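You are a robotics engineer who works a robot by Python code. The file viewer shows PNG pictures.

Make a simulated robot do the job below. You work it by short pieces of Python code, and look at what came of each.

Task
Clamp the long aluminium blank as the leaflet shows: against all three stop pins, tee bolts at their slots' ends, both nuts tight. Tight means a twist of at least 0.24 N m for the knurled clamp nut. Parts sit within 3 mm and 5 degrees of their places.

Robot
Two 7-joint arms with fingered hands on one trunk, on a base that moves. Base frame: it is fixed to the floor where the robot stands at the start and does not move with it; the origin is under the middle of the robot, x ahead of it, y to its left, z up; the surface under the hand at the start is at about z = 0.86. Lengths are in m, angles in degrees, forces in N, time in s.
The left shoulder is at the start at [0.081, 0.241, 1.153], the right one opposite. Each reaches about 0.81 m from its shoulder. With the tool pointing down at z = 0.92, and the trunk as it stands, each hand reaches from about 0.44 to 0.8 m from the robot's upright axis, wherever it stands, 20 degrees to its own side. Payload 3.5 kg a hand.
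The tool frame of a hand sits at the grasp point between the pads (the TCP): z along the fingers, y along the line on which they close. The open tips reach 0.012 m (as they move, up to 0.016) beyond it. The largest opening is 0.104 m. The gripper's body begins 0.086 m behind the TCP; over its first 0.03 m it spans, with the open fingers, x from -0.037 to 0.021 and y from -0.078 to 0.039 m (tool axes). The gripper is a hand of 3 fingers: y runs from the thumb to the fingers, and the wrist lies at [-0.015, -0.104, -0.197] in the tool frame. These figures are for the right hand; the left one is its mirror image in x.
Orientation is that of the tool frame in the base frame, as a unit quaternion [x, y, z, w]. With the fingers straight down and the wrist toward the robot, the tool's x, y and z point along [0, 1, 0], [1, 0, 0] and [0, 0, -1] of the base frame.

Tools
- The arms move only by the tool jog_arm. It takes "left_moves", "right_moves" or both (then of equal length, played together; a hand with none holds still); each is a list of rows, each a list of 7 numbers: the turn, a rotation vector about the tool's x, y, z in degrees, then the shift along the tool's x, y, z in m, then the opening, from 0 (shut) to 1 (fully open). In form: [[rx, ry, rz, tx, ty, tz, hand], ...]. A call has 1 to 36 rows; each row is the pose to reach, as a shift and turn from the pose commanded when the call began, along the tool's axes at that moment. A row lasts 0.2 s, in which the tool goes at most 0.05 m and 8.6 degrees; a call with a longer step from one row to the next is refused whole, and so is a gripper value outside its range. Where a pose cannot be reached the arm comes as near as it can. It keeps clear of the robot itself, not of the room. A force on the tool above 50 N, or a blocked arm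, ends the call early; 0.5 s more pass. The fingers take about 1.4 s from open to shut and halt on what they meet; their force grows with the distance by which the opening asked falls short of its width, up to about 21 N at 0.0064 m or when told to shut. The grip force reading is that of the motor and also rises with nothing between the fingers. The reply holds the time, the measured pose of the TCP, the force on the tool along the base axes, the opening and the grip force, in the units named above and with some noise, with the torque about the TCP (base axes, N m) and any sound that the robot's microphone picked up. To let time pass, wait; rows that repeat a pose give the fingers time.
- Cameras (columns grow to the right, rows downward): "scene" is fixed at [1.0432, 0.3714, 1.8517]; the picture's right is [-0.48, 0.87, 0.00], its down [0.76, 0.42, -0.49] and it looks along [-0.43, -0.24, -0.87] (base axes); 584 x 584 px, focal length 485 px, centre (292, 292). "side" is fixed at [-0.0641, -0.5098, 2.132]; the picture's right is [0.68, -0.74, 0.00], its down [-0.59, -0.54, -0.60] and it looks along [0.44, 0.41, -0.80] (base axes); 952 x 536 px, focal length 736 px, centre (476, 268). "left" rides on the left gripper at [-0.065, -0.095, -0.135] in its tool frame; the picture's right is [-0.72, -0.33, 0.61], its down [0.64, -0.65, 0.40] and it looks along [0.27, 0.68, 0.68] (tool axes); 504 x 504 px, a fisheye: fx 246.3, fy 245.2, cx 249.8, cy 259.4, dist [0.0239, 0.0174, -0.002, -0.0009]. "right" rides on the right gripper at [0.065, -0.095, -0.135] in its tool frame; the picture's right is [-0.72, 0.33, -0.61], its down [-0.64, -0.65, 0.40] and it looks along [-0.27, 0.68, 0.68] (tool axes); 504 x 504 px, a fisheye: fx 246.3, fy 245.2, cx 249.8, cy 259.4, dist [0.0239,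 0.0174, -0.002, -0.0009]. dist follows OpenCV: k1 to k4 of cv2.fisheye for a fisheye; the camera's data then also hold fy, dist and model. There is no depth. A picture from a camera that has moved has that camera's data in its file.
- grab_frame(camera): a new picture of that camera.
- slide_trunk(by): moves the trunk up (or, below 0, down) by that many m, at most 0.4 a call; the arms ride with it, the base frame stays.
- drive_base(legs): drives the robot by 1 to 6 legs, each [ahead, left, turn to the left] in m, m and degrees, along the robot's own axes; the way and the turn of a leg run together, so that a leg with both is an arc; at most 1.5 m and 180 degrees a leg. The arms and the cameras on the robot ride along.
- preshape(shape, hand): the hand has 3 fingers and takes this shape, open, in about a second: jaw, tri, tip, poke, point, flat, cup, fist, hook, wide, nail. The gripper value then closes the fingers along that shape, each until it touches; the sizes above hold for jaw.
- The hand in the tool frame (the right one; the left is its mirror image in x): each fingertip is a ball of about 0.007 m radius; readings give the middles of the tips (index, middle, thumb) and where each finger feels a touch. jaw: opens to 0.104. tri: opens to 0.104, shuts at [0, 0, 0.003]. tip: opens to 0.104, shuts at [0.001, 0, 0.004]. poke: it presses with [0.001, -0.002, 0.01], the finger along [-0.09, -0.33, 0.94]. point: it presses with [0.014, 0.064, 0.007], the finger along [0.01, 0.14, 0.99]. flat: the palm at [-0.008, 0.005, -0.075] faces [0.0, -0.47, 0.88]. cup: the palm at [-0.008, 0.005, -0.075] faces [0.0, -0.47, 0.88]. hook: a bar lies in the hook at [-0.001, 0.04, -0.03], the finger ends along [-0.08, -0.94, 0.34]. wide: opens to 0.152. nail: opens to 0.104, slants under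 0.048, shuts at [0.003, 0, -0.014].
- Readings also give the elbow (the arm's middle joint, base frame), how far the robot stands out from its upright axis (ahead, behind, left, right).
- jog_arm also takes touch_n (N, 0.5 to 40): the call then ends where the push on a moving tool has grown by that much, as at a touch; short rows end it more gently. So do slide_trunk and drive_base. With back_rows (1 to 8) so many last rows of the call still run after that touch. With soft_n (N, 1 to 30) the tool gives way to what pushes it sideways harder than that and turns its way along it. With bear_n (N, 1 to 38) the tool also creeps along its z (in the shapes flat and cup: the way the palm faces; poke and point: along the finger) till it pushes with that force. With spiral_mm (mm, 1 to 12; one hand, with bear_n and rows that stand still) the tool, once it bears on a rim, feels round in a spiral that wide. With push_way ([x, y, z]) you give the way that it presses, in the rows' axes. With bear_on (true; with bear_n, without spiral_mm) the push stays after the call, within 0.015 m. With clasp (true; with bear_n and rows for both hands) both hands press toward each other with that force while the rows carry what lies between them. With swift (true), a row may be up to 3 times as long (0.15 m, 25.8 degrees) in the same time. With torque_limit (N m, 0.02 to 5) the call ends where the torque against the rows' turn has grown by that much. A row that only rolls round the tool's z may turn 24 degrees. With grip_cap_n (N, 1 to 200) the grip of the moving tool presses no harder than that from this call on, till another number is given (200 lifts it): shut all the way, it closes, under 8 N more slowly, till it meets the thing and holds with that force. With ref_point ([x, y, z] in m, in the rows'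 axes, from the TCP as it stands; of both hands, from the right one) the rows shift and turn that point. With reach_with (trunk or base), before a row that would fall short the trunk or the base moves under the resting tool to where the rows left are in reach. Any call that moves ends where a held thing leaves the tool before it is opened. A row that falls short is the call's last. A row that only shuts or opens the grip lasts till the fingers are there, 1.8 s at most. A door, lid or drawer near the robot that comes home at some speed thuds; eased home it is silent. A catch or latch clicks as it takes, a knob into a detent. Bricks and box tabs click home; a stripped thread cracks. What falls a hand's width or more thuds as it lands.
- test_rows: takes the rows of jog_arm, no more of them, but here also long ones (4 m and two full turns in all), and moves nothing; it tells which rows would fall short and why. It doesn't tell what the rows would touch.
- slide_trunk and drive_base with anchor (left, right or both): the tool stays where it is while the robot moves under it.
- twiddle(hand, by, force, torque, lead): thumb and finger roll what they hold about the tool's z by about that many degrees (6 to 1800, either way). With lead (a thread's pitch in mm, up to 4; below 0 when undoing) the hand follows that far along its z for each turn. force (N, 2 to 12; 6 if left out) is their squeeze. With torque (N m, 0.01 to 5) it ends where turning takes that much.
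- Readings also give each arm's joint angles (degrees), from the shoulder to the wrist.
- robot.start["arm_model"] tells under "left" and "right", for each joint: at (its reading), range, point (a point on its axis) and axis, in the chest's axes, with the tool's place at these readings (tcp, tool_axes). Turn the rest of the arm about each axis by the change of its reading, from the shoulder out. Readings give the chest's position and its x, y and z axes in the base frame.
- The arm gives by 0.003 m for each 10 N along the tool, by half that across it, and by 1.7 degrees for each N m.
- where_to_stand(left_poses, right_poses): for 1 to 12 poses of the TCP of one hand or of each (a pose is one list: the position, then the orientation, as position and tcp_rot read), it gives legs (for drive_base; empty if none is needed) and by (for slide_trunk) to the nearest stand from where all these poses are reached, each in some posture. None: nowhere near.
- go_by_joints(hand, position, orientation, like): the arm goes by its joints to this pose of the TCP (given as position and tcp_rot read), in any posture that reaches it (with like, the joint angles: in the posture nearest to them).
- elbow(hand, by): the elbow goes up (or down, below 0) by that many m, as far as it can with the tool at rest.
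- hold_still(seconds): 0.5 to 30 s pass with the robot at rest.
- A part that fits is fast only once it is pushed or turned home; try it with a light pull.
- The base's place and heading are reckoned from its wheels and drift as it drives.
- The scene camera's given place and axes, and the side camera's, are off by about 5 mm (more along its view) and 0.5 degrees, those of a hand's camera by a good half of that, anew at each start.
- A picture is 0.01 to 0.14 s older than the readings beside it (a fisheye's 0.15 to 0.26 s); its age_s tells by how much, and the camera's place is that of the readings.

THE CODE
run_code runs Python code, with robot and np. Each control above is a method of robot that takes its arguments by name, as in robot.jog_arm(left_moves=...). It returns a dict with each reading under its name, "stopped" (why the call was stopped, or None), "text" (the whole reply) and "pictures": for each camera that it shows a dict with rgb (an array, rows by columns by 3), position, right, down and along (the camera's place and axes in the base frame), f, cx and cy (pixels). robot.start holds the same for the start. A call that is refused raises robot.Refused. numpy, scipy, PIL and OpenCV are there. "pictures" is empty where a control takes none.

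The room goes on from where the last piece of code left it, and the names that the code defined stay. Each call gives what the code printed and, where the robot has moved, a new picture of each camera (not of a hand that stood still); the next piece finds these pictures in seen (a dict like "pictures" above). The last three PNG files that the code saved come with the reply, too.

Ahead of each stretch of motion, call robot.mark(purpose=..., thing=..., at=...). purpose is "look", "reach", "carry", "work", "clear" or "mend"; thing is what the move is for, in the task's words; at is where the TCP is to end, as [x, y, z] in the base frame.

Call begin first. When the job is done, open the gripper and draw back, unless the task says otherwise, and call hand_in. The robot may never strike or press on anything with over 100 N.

Request:
begin()

```text
The code runs in /workdir/runs/start0.
clock: 0.0
left_position: [0.4658, 0.2569, 1.2006]
left_tcp_rot: [0.707, 0.707, 0.0, 0.0]
left_contact_force: [-0.3, 0.5, -0.1]
left_moment: [-0.01, 0.04, -0.03]
left_grip_width: 0.1037
left_grip_force: 0.2
left_shape: jaw
left_fingertips: [[-0.0066, 0.0585, 0.0033], [0.011, 0.0595, 0.0041], [0.0003, -0.0591, 0.0021]]
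left_joint angles: [107.7, 49.5, -46.6, 111.7, 79.1, -115.2, 52.6]
left_elbow: [0.2886, 0.4543, 1.2034]
right_position: [0.4159, -0.2201, 1.1125]
right_tcp_rot: [0.707, 0.707, 0.0, 0.0]
right_contact_force: [-0.8, -0.4, -1.0]
right_moment: [-0.01, -0.05, 0.0]
right_grip_width: 0.1037
right_grip_force: 0.0
right_shape: jaw
right_fingertips: [[0.0059, 0.0581, 0.0032], [-0.0109, 0.0588, 0.0044], [0.0002, -0.0586, 0.0026]]
right_joint angles: [92.8, 51.2, -42.2, 134.5, 77.7, -115.2, 69.2]
right_elbow: [0.2847, -0.4645, 1.1485]
trunk travel left (down, up): [-0.25, 0.504]
robot x, y, heading: [-0.0001, 0.0019, -0.1]
stands out: [0.542, 0.24, 0.533, 0.537]
chest position: [0.0608, -0.0005, 1.1559]
chest axes: [[0.9853, 0.0, -0.1709], [0.0, 1.0, 0.0], [0.1709, 0.0, 0.9853]]
at 0 s; pictures: scene, right, left, side
```

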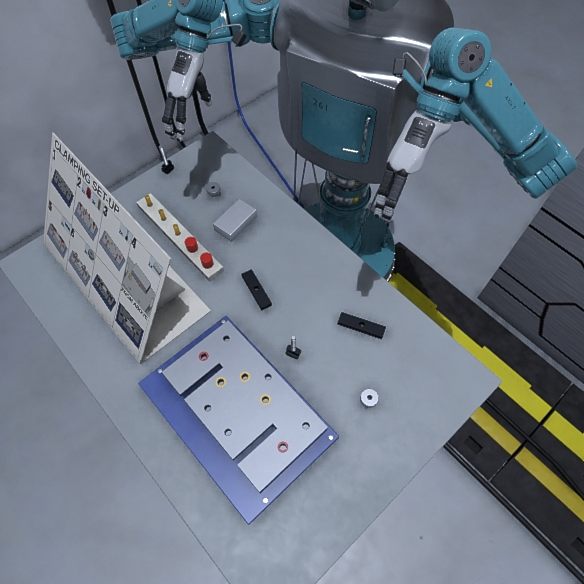

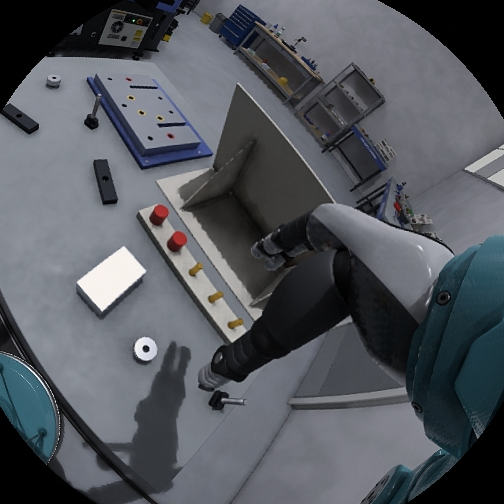

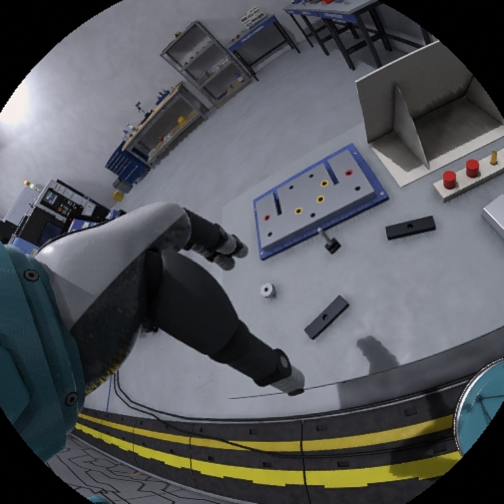

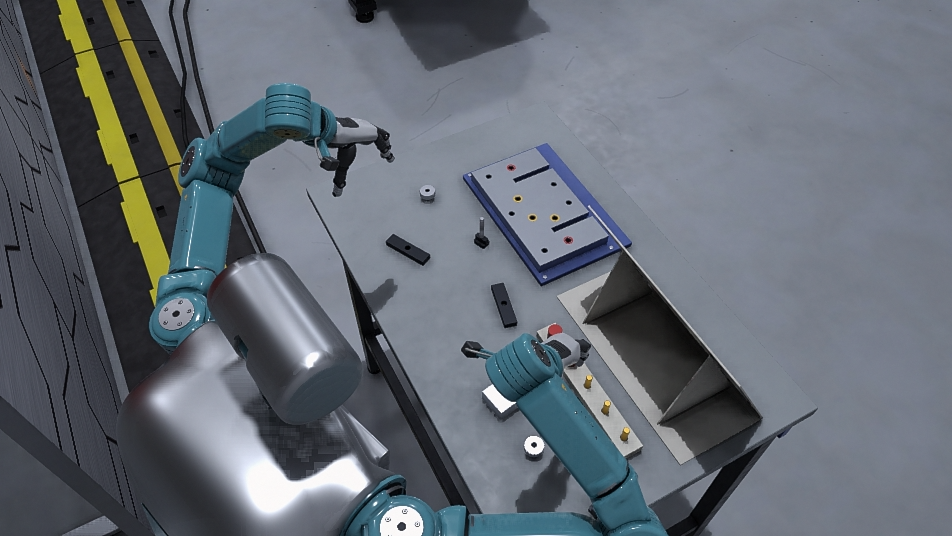

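```python
import cv2, os
from PIL import Image
print(os.getcwd())
print(robot.start.keys())
P=robot.start['pictures']
for k,v in P.items():
    print(k,{a:(b if a!='rgb' else b.shape) for a,b in v.items()})
def crop(img,x0,y0,x1,y1,s,name):
    im=Image.fromarray(img[y0:y1,x0:x1]).resize(((x1-x0)*s,(y1-y0)*s),Image.LANCZOS); im.save(name)
crop(P['scene']['rgb'],30,120,230,380,5,'a.png')
crop(P['scene']['rgb'],130,280,400,530,4,'b.png')
print(robot.start['arm_model'])
```

```text
/workdir/runs/start0
dict_keys(['stopped', 'text', 'clock', 'left_position', 'left_tcp_rot', 'left_contact_force', 'left_moment', 'left_grip_width', 'left_grip_force', 'left_shape', 'left_fingertips', 'left_joint angles', 'left_elbow', 'right_position', 'right_tcp_rot', 'right_contact_force', 'right_moment', 'right_grip_width', 'right_grip_force', 'right_shape', 'right_fingertips', 'right_joint angles', 'right_elbow', 'trunk travel left (down, up)', 'robot x, y, heading', 'stands out', 'chest position', 'chest axes', 'pictures', 'arm_model'])
scene {'position': array([1.0432, 0.3714, 1.8517]), 'right': array([-0.4848,  0.8746,  0.    ]), 'down': array([ 0.7631,  0.4229, -0.4887]), 'along': array([-0.4274, -0.2369, -0.8725]), 'f': 485.0, 'cx': 292.0, 'cy': 292.0, 'age_s': 0.11, 'rgb': (584, 584, 3)}
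right {'position': array([ 0.3193, -0.1568,  1.2454]), 'right': array([ 0.3271, -0.7188,  0.6135]), 'down': array([-0.652 , -0.6416, -0.4041]), 'along': array([ 0.6841, -0.2678, -0.6785]), 'f': 246.3, 'cx': 249.8, 'cy': 259.4, 'fy': 245.2, 'dist': array([ 0.0239,  0.0174, -0.002 , -0.0009]), 'model': 'fisheye', 'age_s': 0.204, 'rgb': (504, 504, 3)}
left {'position': array([0.3692, 0.1909, 1.3342]), 'right': array([-0.3257, -0.7198, -0.6131]), 'down': array([-0.6543,  0.6396, -0.4034]), 'along': array([ 0.6825,  0.2698, -0.6793]), 'f': 246.3, 'cx': 249.8, 'cy': 259.4, 'fy': 245.2, 'dist': array([ 0.0239,  0.0174, -0.002 , -0.0009]), 'model': 'fisheye', 'age_s': 0.229, 'rgb': (504, 504, 3)}
side {'position': array([-0.0641, -0.5098,  2.132 ]), 'right': array([ 0.6769, -0.736 ,  0.    ]), 'down': array([-0.5893, -0.542 , -0.5991]), 'along': array([ 0.441 ,  0.4056, -0.8006]), 'f': 736.3, 'cx': 476.0, 'cy': 268.0, 'age_s': 0.113, 'rgb': (536, 952, 3)}
{'left': {'at': [107.7, 49.46, -46.59, 111.65, 79.08, -115.17, 52.63], 'range': [[-66.0, 170.0], [-23.0, 147.0], [-147.0, 147.0], [2.0, 144.0], [-164.0, 164.0], [-115.0, 115.0], [-172.0, 172.0]], 'point': [[0.02, 0.1735, 0.0], [0.02, 0.2405, 0.0], [0.076, 0.3093, 0.0179], [0.2159, 0.4562, 0.0832], [0.2417, 0.4074, 0.1588], [0.2542, 0.2712, 0.2898], [0.2943, 0.2712, 0.2521]], 'axis': [[0.0, -1.0, 0.0], [-0.3041, 0.0, 0.9527], [-0.6192, -0.7599, -0.1976], [0.7184, -0.4467, -0.5333], [-0.0661, 0.7193, -0.6916], [-0.5438, -0.6071, -0.5794], [-0.729, -0.0002, 0.6845]], 'slides': [False, False, False, False, False, False, False], 'tcp': [0.3907, 0.2561, 0.1132], 'tool_axes': [[-0.0003, 1.0, -0.0001], [0.9854, 0.0003, 0.1703], [0.1703, 0.0, -0.9854]]}, 'right': {'at': [92.77, 51.25, -42.16, 134.5, 77.73, -115.17, 69.22], 'range': [[-66.0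, 170.0], [-23.0, 147.0], [-147.0, 147.0], [2.0, 144.0], [-164.0, 164.0], [-115.0, 115.0], [-172.0, 172.0]], 'point': [[0.02, -0.1735, 0.0], [0.02, -0.2405, 0.0], [0.0766, -0.3111, 0.0027], [0.2226, -0.4636, 0.0311], [0.2371, -0.3958, 0.0939], [0.2199, -0.2356, 0.1933], [0.26, -0.2356, 0.1557]], 'axis': [[0.0, -1.0, 0.0], [0.0484, 0.0, -0.9988], [0.6253, -0.7798, 0.0303], [-0.6099, -0.464, 0.6424], [-0.0909, 0.8463, 0.525], [0.6396, -0.3544, 0.6821], [0.7295, 0.0001, -0.684]], 'slides': [False, False, False, False, False, False, False], 'tcp': [0.3565, -0.2205, 0.0168], 'tool_axes': [[-0.0004, 1.0, -0.0002], [0.9853, 0.0004, 0.1709], [0.1709, -0.0001, -0.9853]]}}
at 0 s; pictures: a.png, b.png
```

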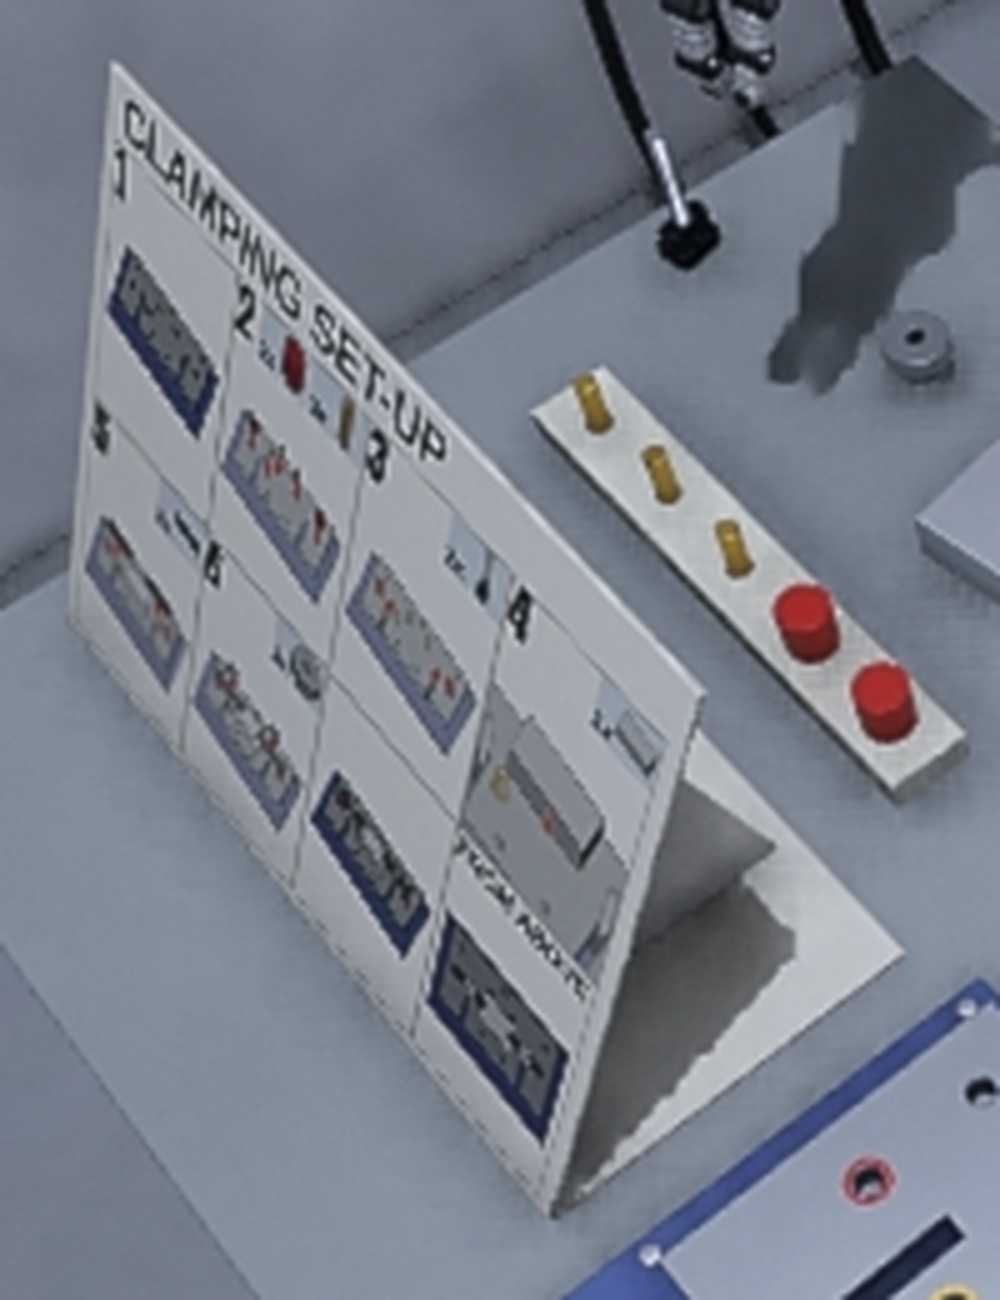

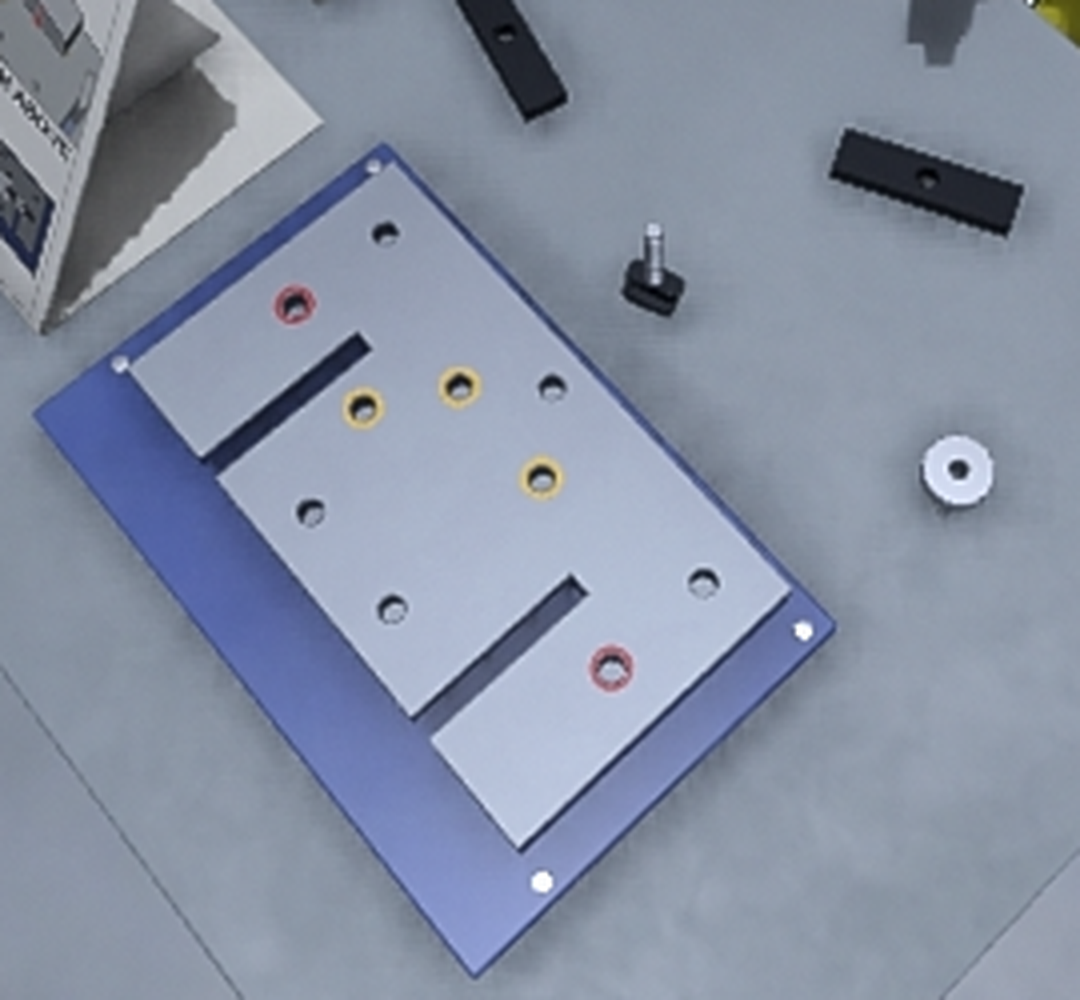

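```python
def grab(cam):
    r=robot.grab_frame(camera=cam)
    return r['pictures'][cam]
def avg(cam,n=8):
    fs=[grab(cam) for i in range(n)]
    d=dict(fs[-1]); d['rgb']=np.mean([f['rgb'].astype(float) for f in fs],0)
    return d
S0=avg('scene',12); D0=avg('side',12); R0=avg('right',8); L0=avg('left',8)
def u8(a): return np.clip(a,0,255).astype(np.uint8)
src=np.float32([[30+113/5,120+62/5],[30+706/5,120+692/5],[30+553/5,120+1215/5],[30+68/5,120+622/5]])-0.4
W,H=1600,1100
M=cv2.getPerspectiveTransform(src,np.float32([[0,0],[W,0],[W,H],[0,H]]))
im=cv2.warpPerspective(S0['rgb'].astype(np.float32),M,(W,H),flags=cv2.INTER_CUBIC)
Image.fromarray(u8((im-30)*1.4)).save('a.png')
crop(u8(D0['rgb']),370,120,780,480,3,'b.png')
crop(u8(R0['rgb']),0,50,330,430,4,'c.png')
print(robot.grab_frame(camera='scene')['text'])
```

```text
taken
at 0 s; pictures: a.png, b.png, c.png
```

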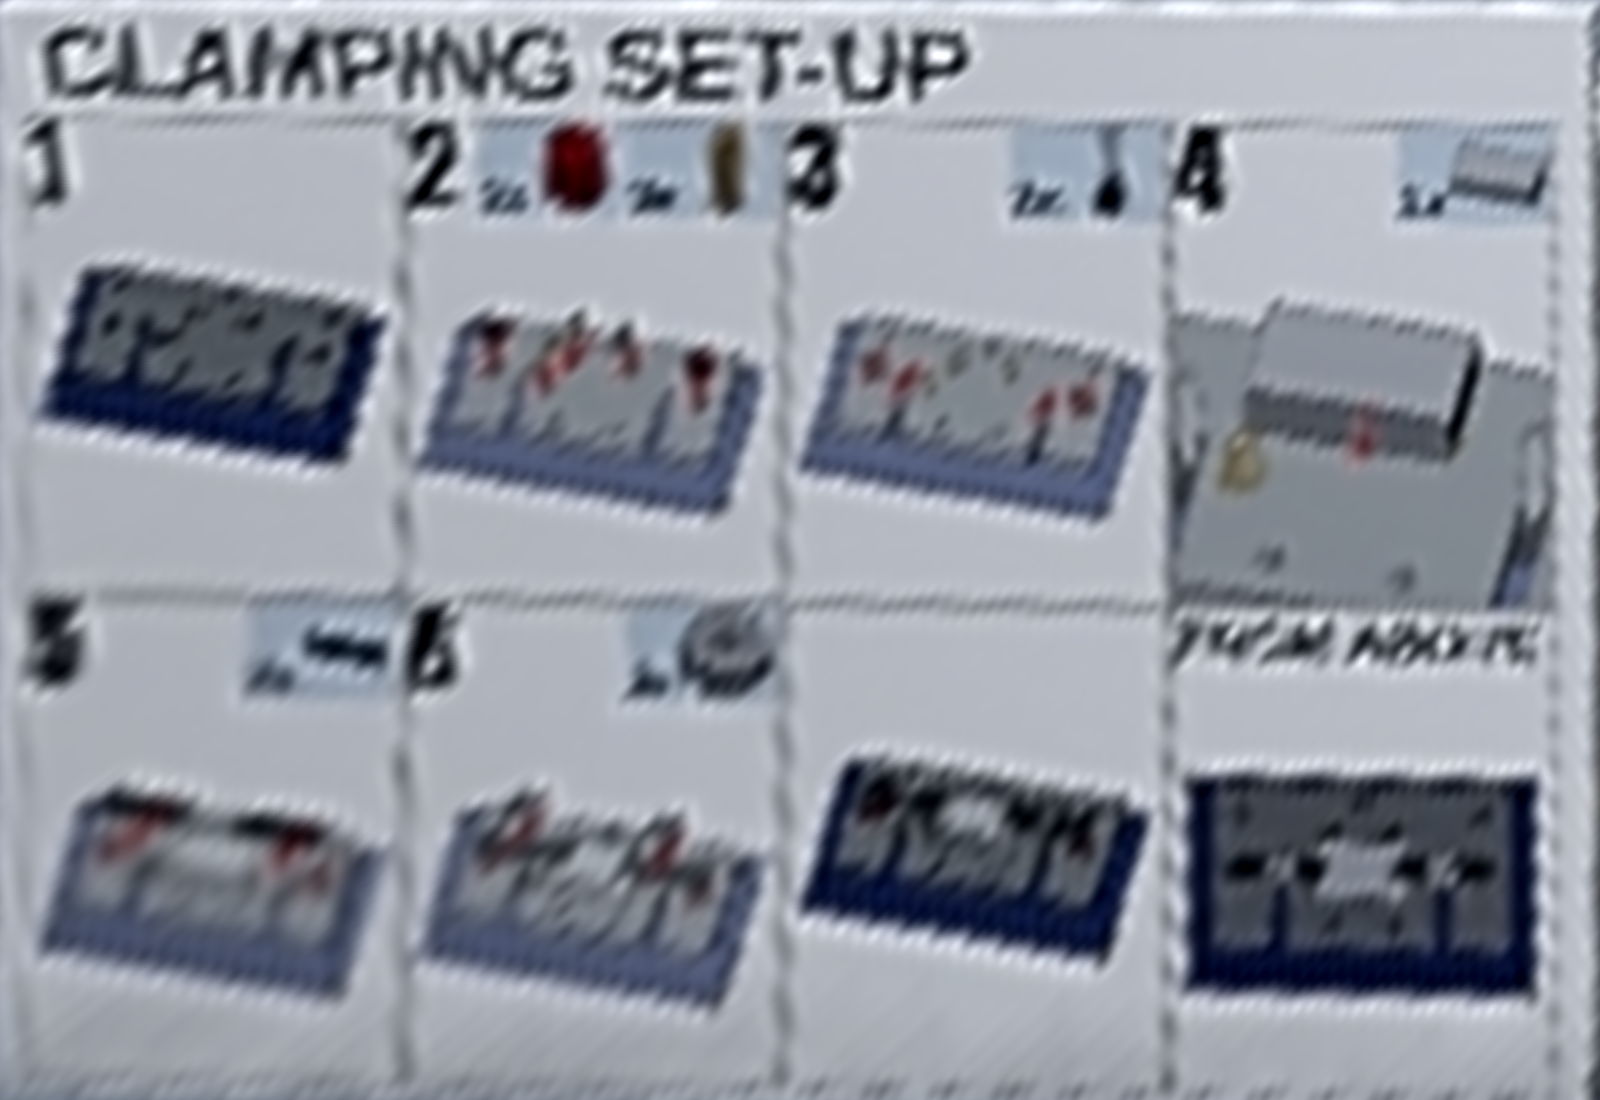

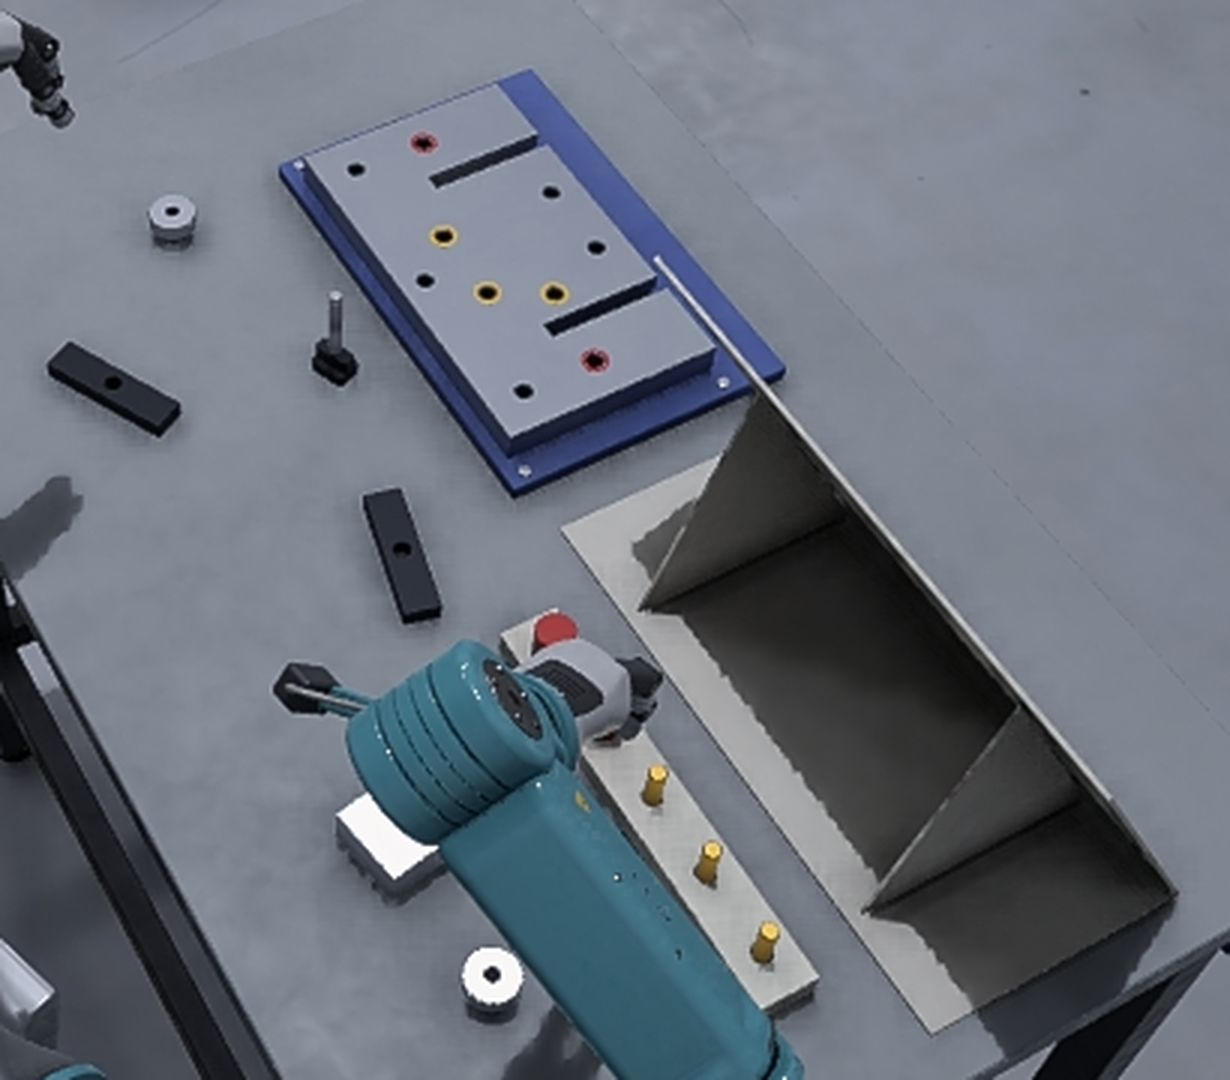

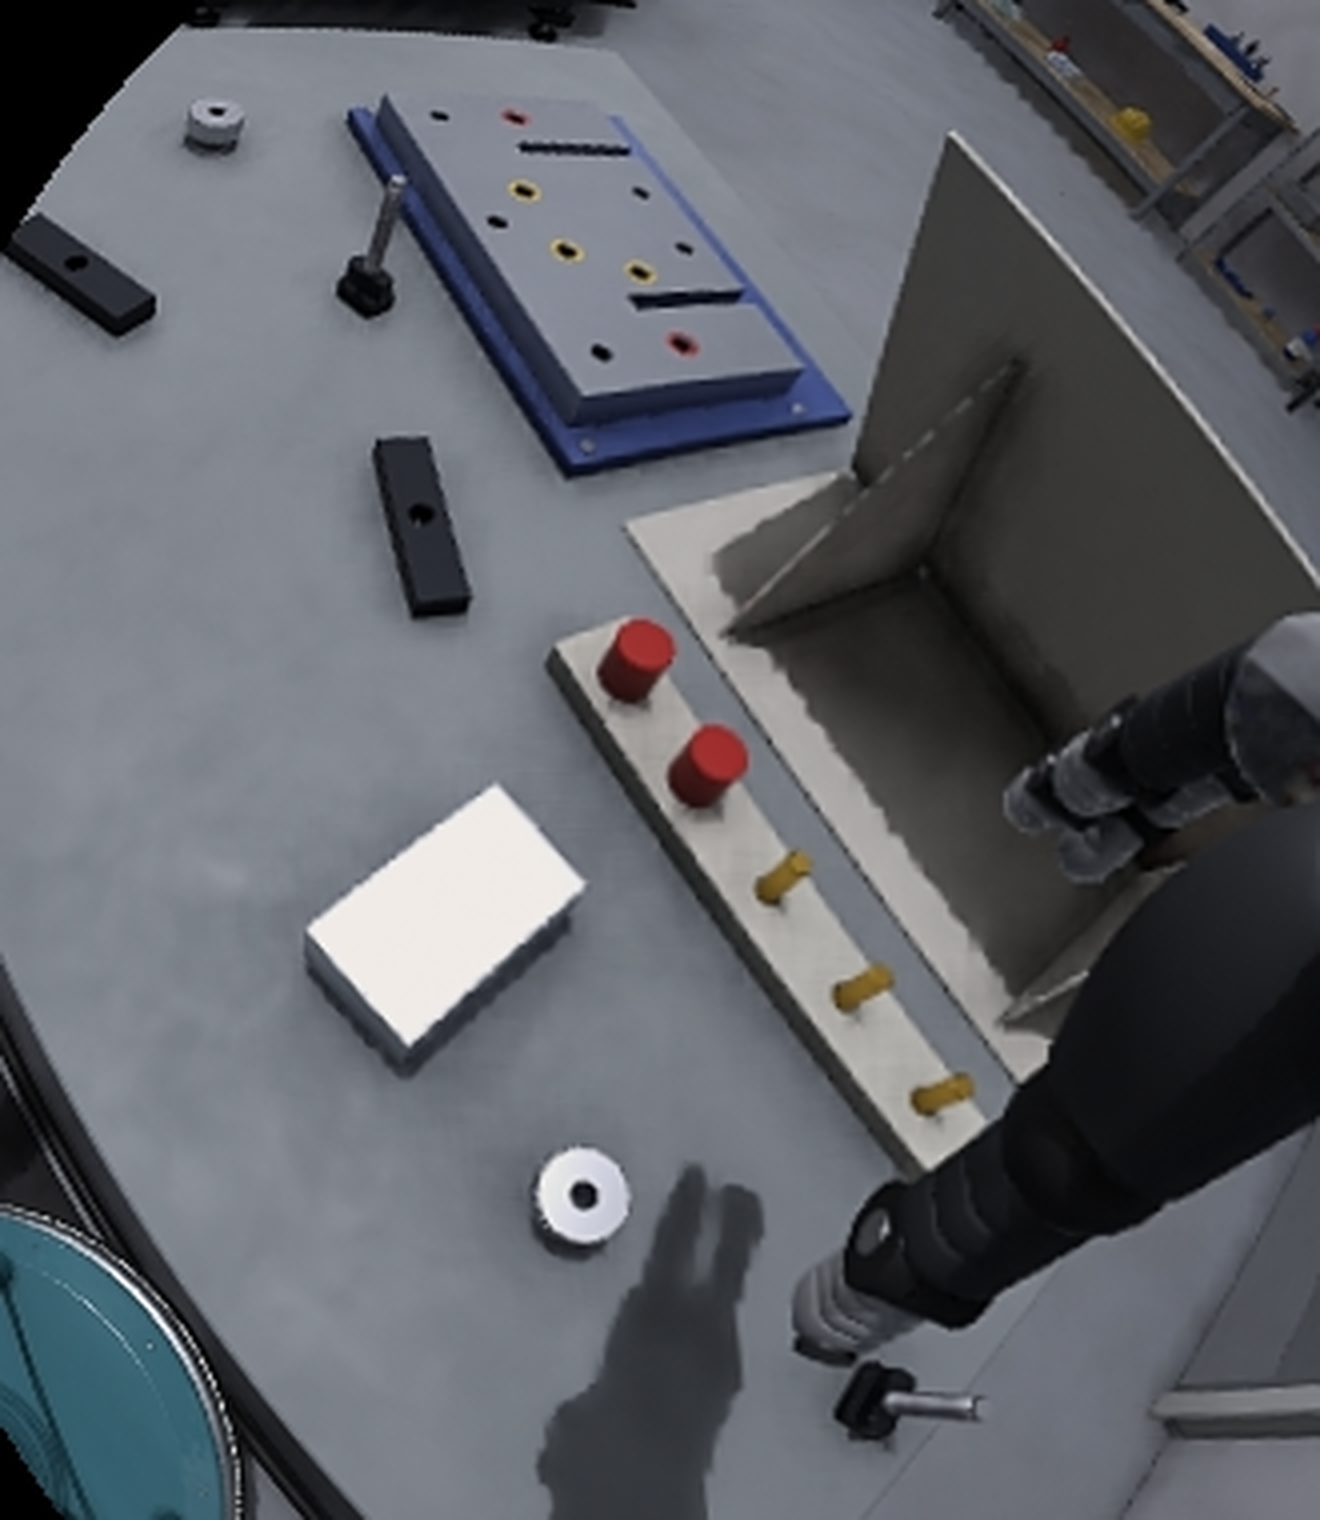

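```python
from scipy.spatial.transform import Rotation as Rot
from scipy.optimize import least_squares
def camR(c):
    R=np.array([c['right'],c['down'],c['along']],float)
    U,_,Vt=np.linalg.svd(R); return U@Vt
def proj(c,X):
    X=np.asarray(X,float); q=(X-c['position'])@camR(c).T
    if c.get('model')=='fisheye':
        r=np.hypot(q[...,0],q[...,1])+1e-12; th=np.arctan2(r,q[...,2]); k=c['dist']
        td=th*(1+k[0]*th**2+k[1]*th**4+k[2]*th**6+k[3]*th**8)
        return np.stack([c['cx']+c['f']*td*q[...,0]/r,c['cy']+c['fy']*td*q[...,1]/r],-1)
    return np.stack([c['cx']+c['f']*q[...,0]/q[...,2],c['cy']+c['f']*q[...,1]/q[...,2]],-1)
def ray(c,uv):
    u,v=uv
    if c.get('model')=='fisheye':
        x=(u-c['cx'])/c['f']; y=(v-c['cy'])/c['fy']; td=np.hypot(x,y)+1e-12; th=td; k=c['dist']
        for i in range(20): th=td/(1+k[0]*th**2+k[1]*th**4+k[2]*th**6+k[3]*th**8)
        d=np.array([np.sin(th)*x/td,np.sin(th)*y/td,np.cos(th)])
    else:
        d=np.array([(u-c['cx'])/c['f'],(v-c['cy'])/c['f'],1]); d/=np.linalg.norm(d)
    return camR(c).T@d
def onz(c,uv,z):
    d=ray(c,uv); return c['position']+d*(z-c['position'][2])/d[2]
def tri(obs):
    A=np.zeros((3,3)); b=np.zeros(3)
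    for c,uv in obs:
        d=ray(c,uv); Pm=np.eye(3)-np.outer(d,d); A+=Pm; b+=Pm@c['position']
    X=np.linalg.solve(A,b); return X,[np.round(proj(c,X)-np.array(uv),2) for c,uv in obs]
def ortho(c,x0,x1,y0,y1,z,res=0.0005,grid=0.05):
    # picture: up = +x, left = +y
    xs=np.arange(x1,x0,-res); ys=np.arange(y1,y0,-res)
    X=np.stack(np.broadcast_arrays(xs[:,None],ys[None,:],z),-1)
    uv=proj(c,X).astype(np.float32)
    im=u8(cv2.remap(c['rgb'].astype(np.float32),uv[...,0],uv[...,1],cv2.INTER_CUBIC)).copy()
    if grid:
        for gx in np.arange(np.ceil(x0/grid),np.floor(x1/grid)+1)*grid:
            r=int(round((x1-gx)/res)); cv2.line(im,(0,r),(12,r),(0,255,0),1); cv2.putText(im,'%.3f'%gx,(14,r+4),0,0.4,(0,255,0),1)
            for gy in np.arange(np.ceil(y0/grid),np.floor(y1/grid)+1)*grid:
                cc=int(round((y1-gy)/res)); cv2.drawMarker(im,(cc,r),(0,255,0),cv2.MARKER_CROSS,5,1)
        for gy in np.arange(np.ceil(y0/grid),np.floor(y1/grid)+1)*grid:
            cc=int(round((y1-gy)/res)); cv2.putText(im,'%.3f'%gy,(cc-18,12),0,0.4,(0,255,0),1)
    return im
def save(im,n): Image.fromarray(u8(im)).save(n)
np.set_printoptions(precision=4,suppress=True,linewidth=160)
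save(ortho(S0,0.25,0.85,-0.5,0.4,0.87,0.0006),'a.png')
save(ortho(D0,0.25,0.85,-0.5,0.4,0.87,0.0006),'b.png')
save(ortho(R0,0.25,0.85,-0.5,0.4,0.87,0.0006),'c.png')
```

```text
at 0 s; pictures: a.png, b.png, c.png
```

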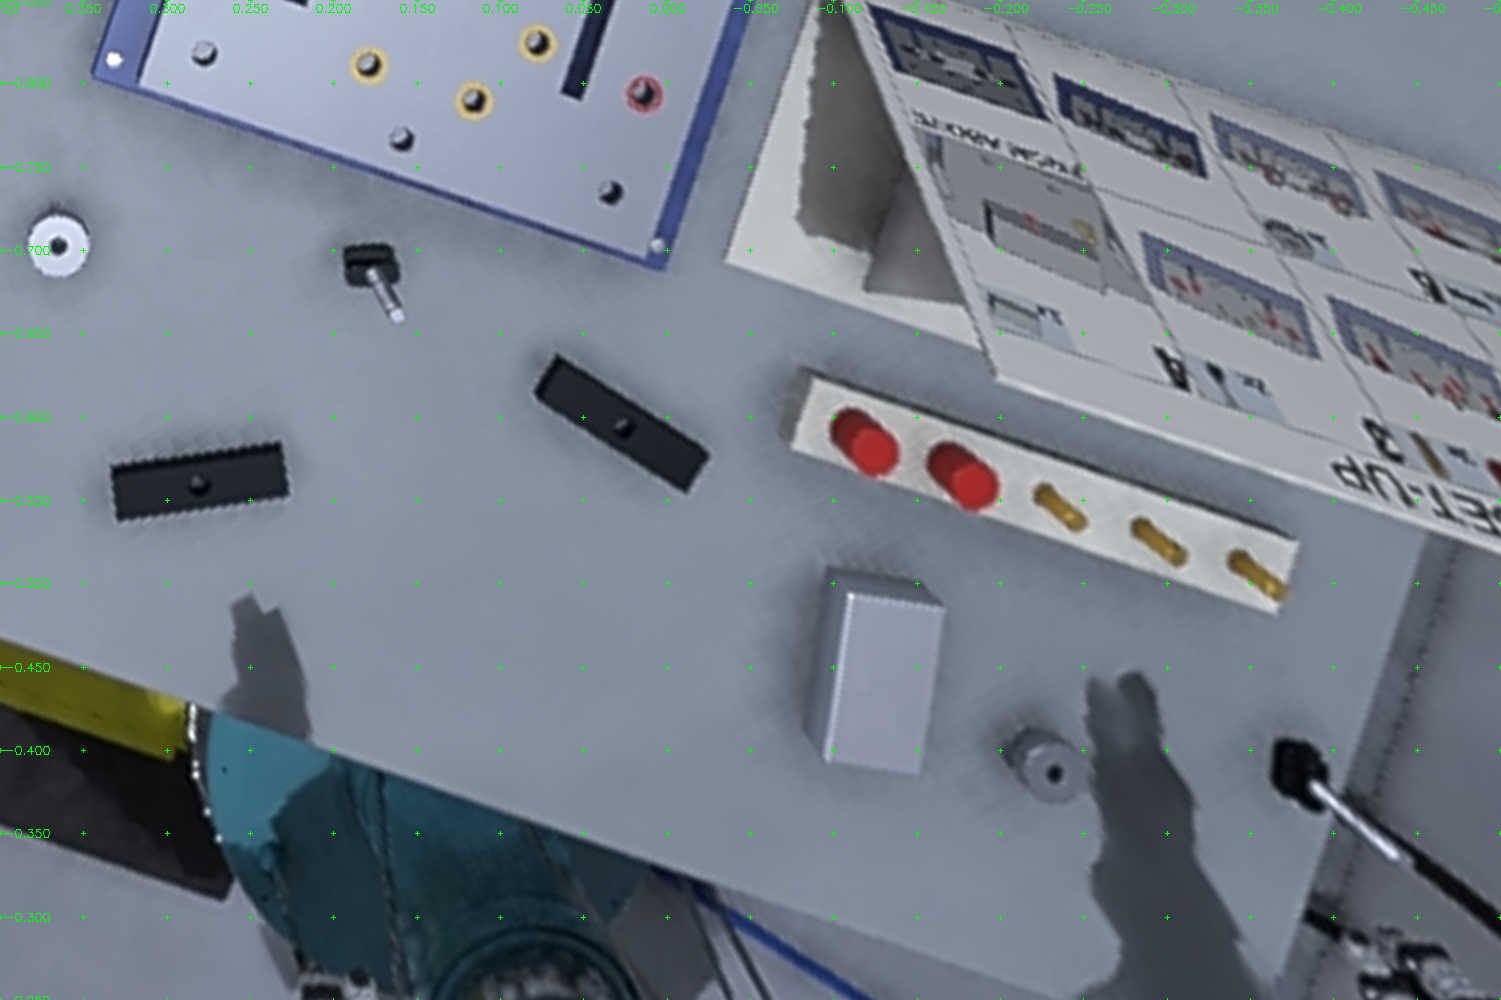

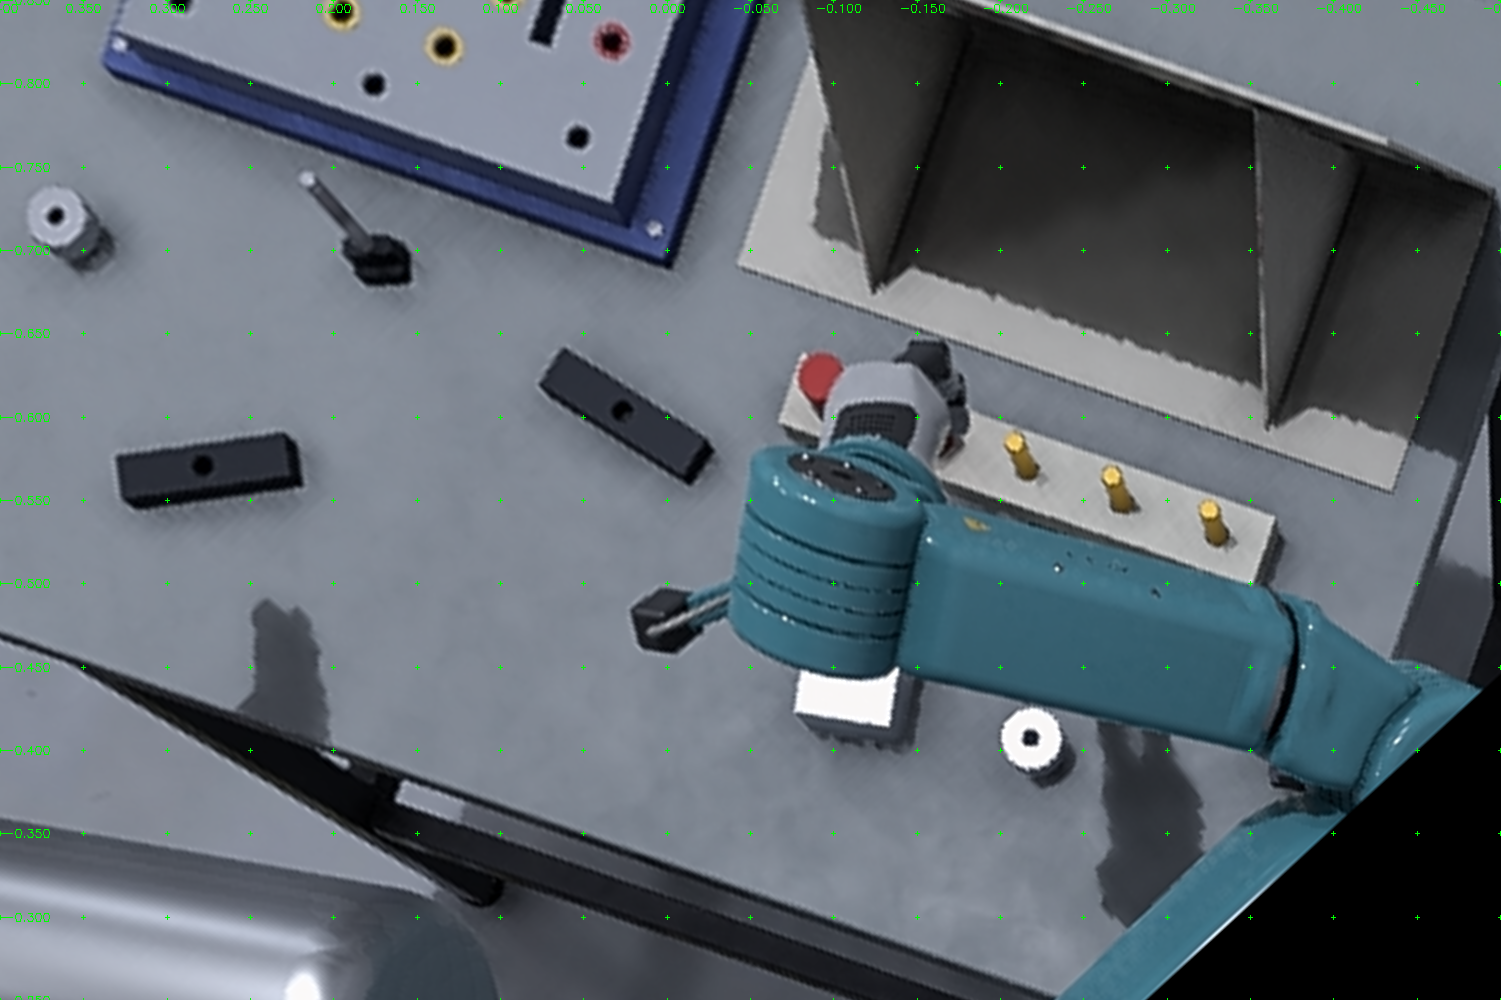

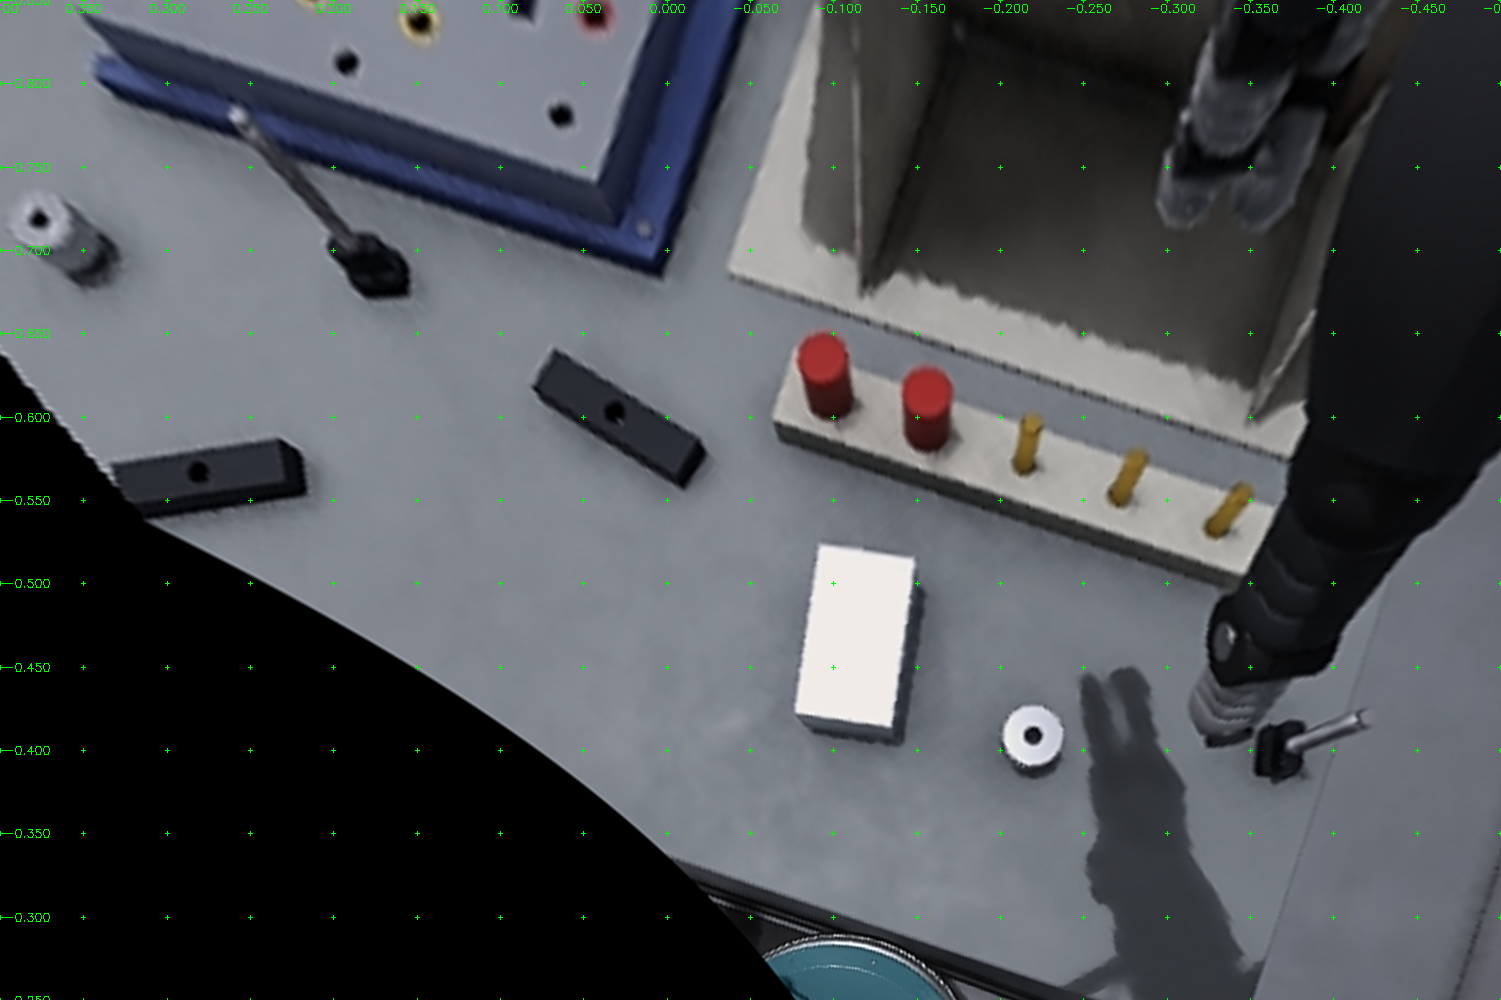

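```python
def zoom(c,x0,y0,x1,y1,s,pts=None,gam=1.0,step=10,lines=None):
    img=c['rgb'] if isinstance(c,dict) else c
    a=np.asarray(img,np.float32)[y0:y1,x0:x1]
    a=255*(np.clip(a,0,255)/255)**gam
    im=u8(cv2.resize(a,None,fx=s,fy=s,interpolation=cv2.INTER_CUBIC)).copy()
    T=lambda u,v:(int(round((u-x0+0.5)*s-0.5)),int(round((v-y0+0.5)*s-0.5)))
    for u in range((x0//step+1)*step,x1,step):
        p=T(u,y0); cv2.line(im,(p[0],0),(p[0],6),(0,255,0),1); cv2.putText(im,str(u),(p[0]-12,18),0,0.38,(0,255,0),1)
    for v in range((y0//step+1)*step,y1,step):
        p=T(x0,v); cv2.line(im,(0,p[1]),(6,p[1]),(0,255,0),1); cv2.putText(im,str(v),(8,p[1]+4),0,0.38,(0,255,0),1)
    if pts is not None:
        for u,v in pts: cv2.drawMarker(im,T(u,v),(255,0,255),cv2.MARKER_CROSS,9,1)
    if lines is not None:
        for l in lines: cv2.polylines(im,[np.int32([T(u,v) for u,v in l])],False,(0,255,255),1,cv2.LINE_AA)
    return im
save(zoom(L0,240,130,504,350,5),'a.png')
save(np.hstack([zoom(S0,275,325,315,370,14,gam=0.5),zoom(D0,462,210,502,255,14,gam=0.5),zoom(R0,75,88,115,133,14,gam=0.5)]),'b.png')
save(np.hstack([zoom(S0,148,137,188,182,14,gam=0.5),zoom(R0,205,378,250,423,14,gam=0.5),zoom(L0,310,218,350,263,14,gam=0.5)]),'c.png')
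```

```text
at 0 s; pictures: a.png, b.png, c.png
```

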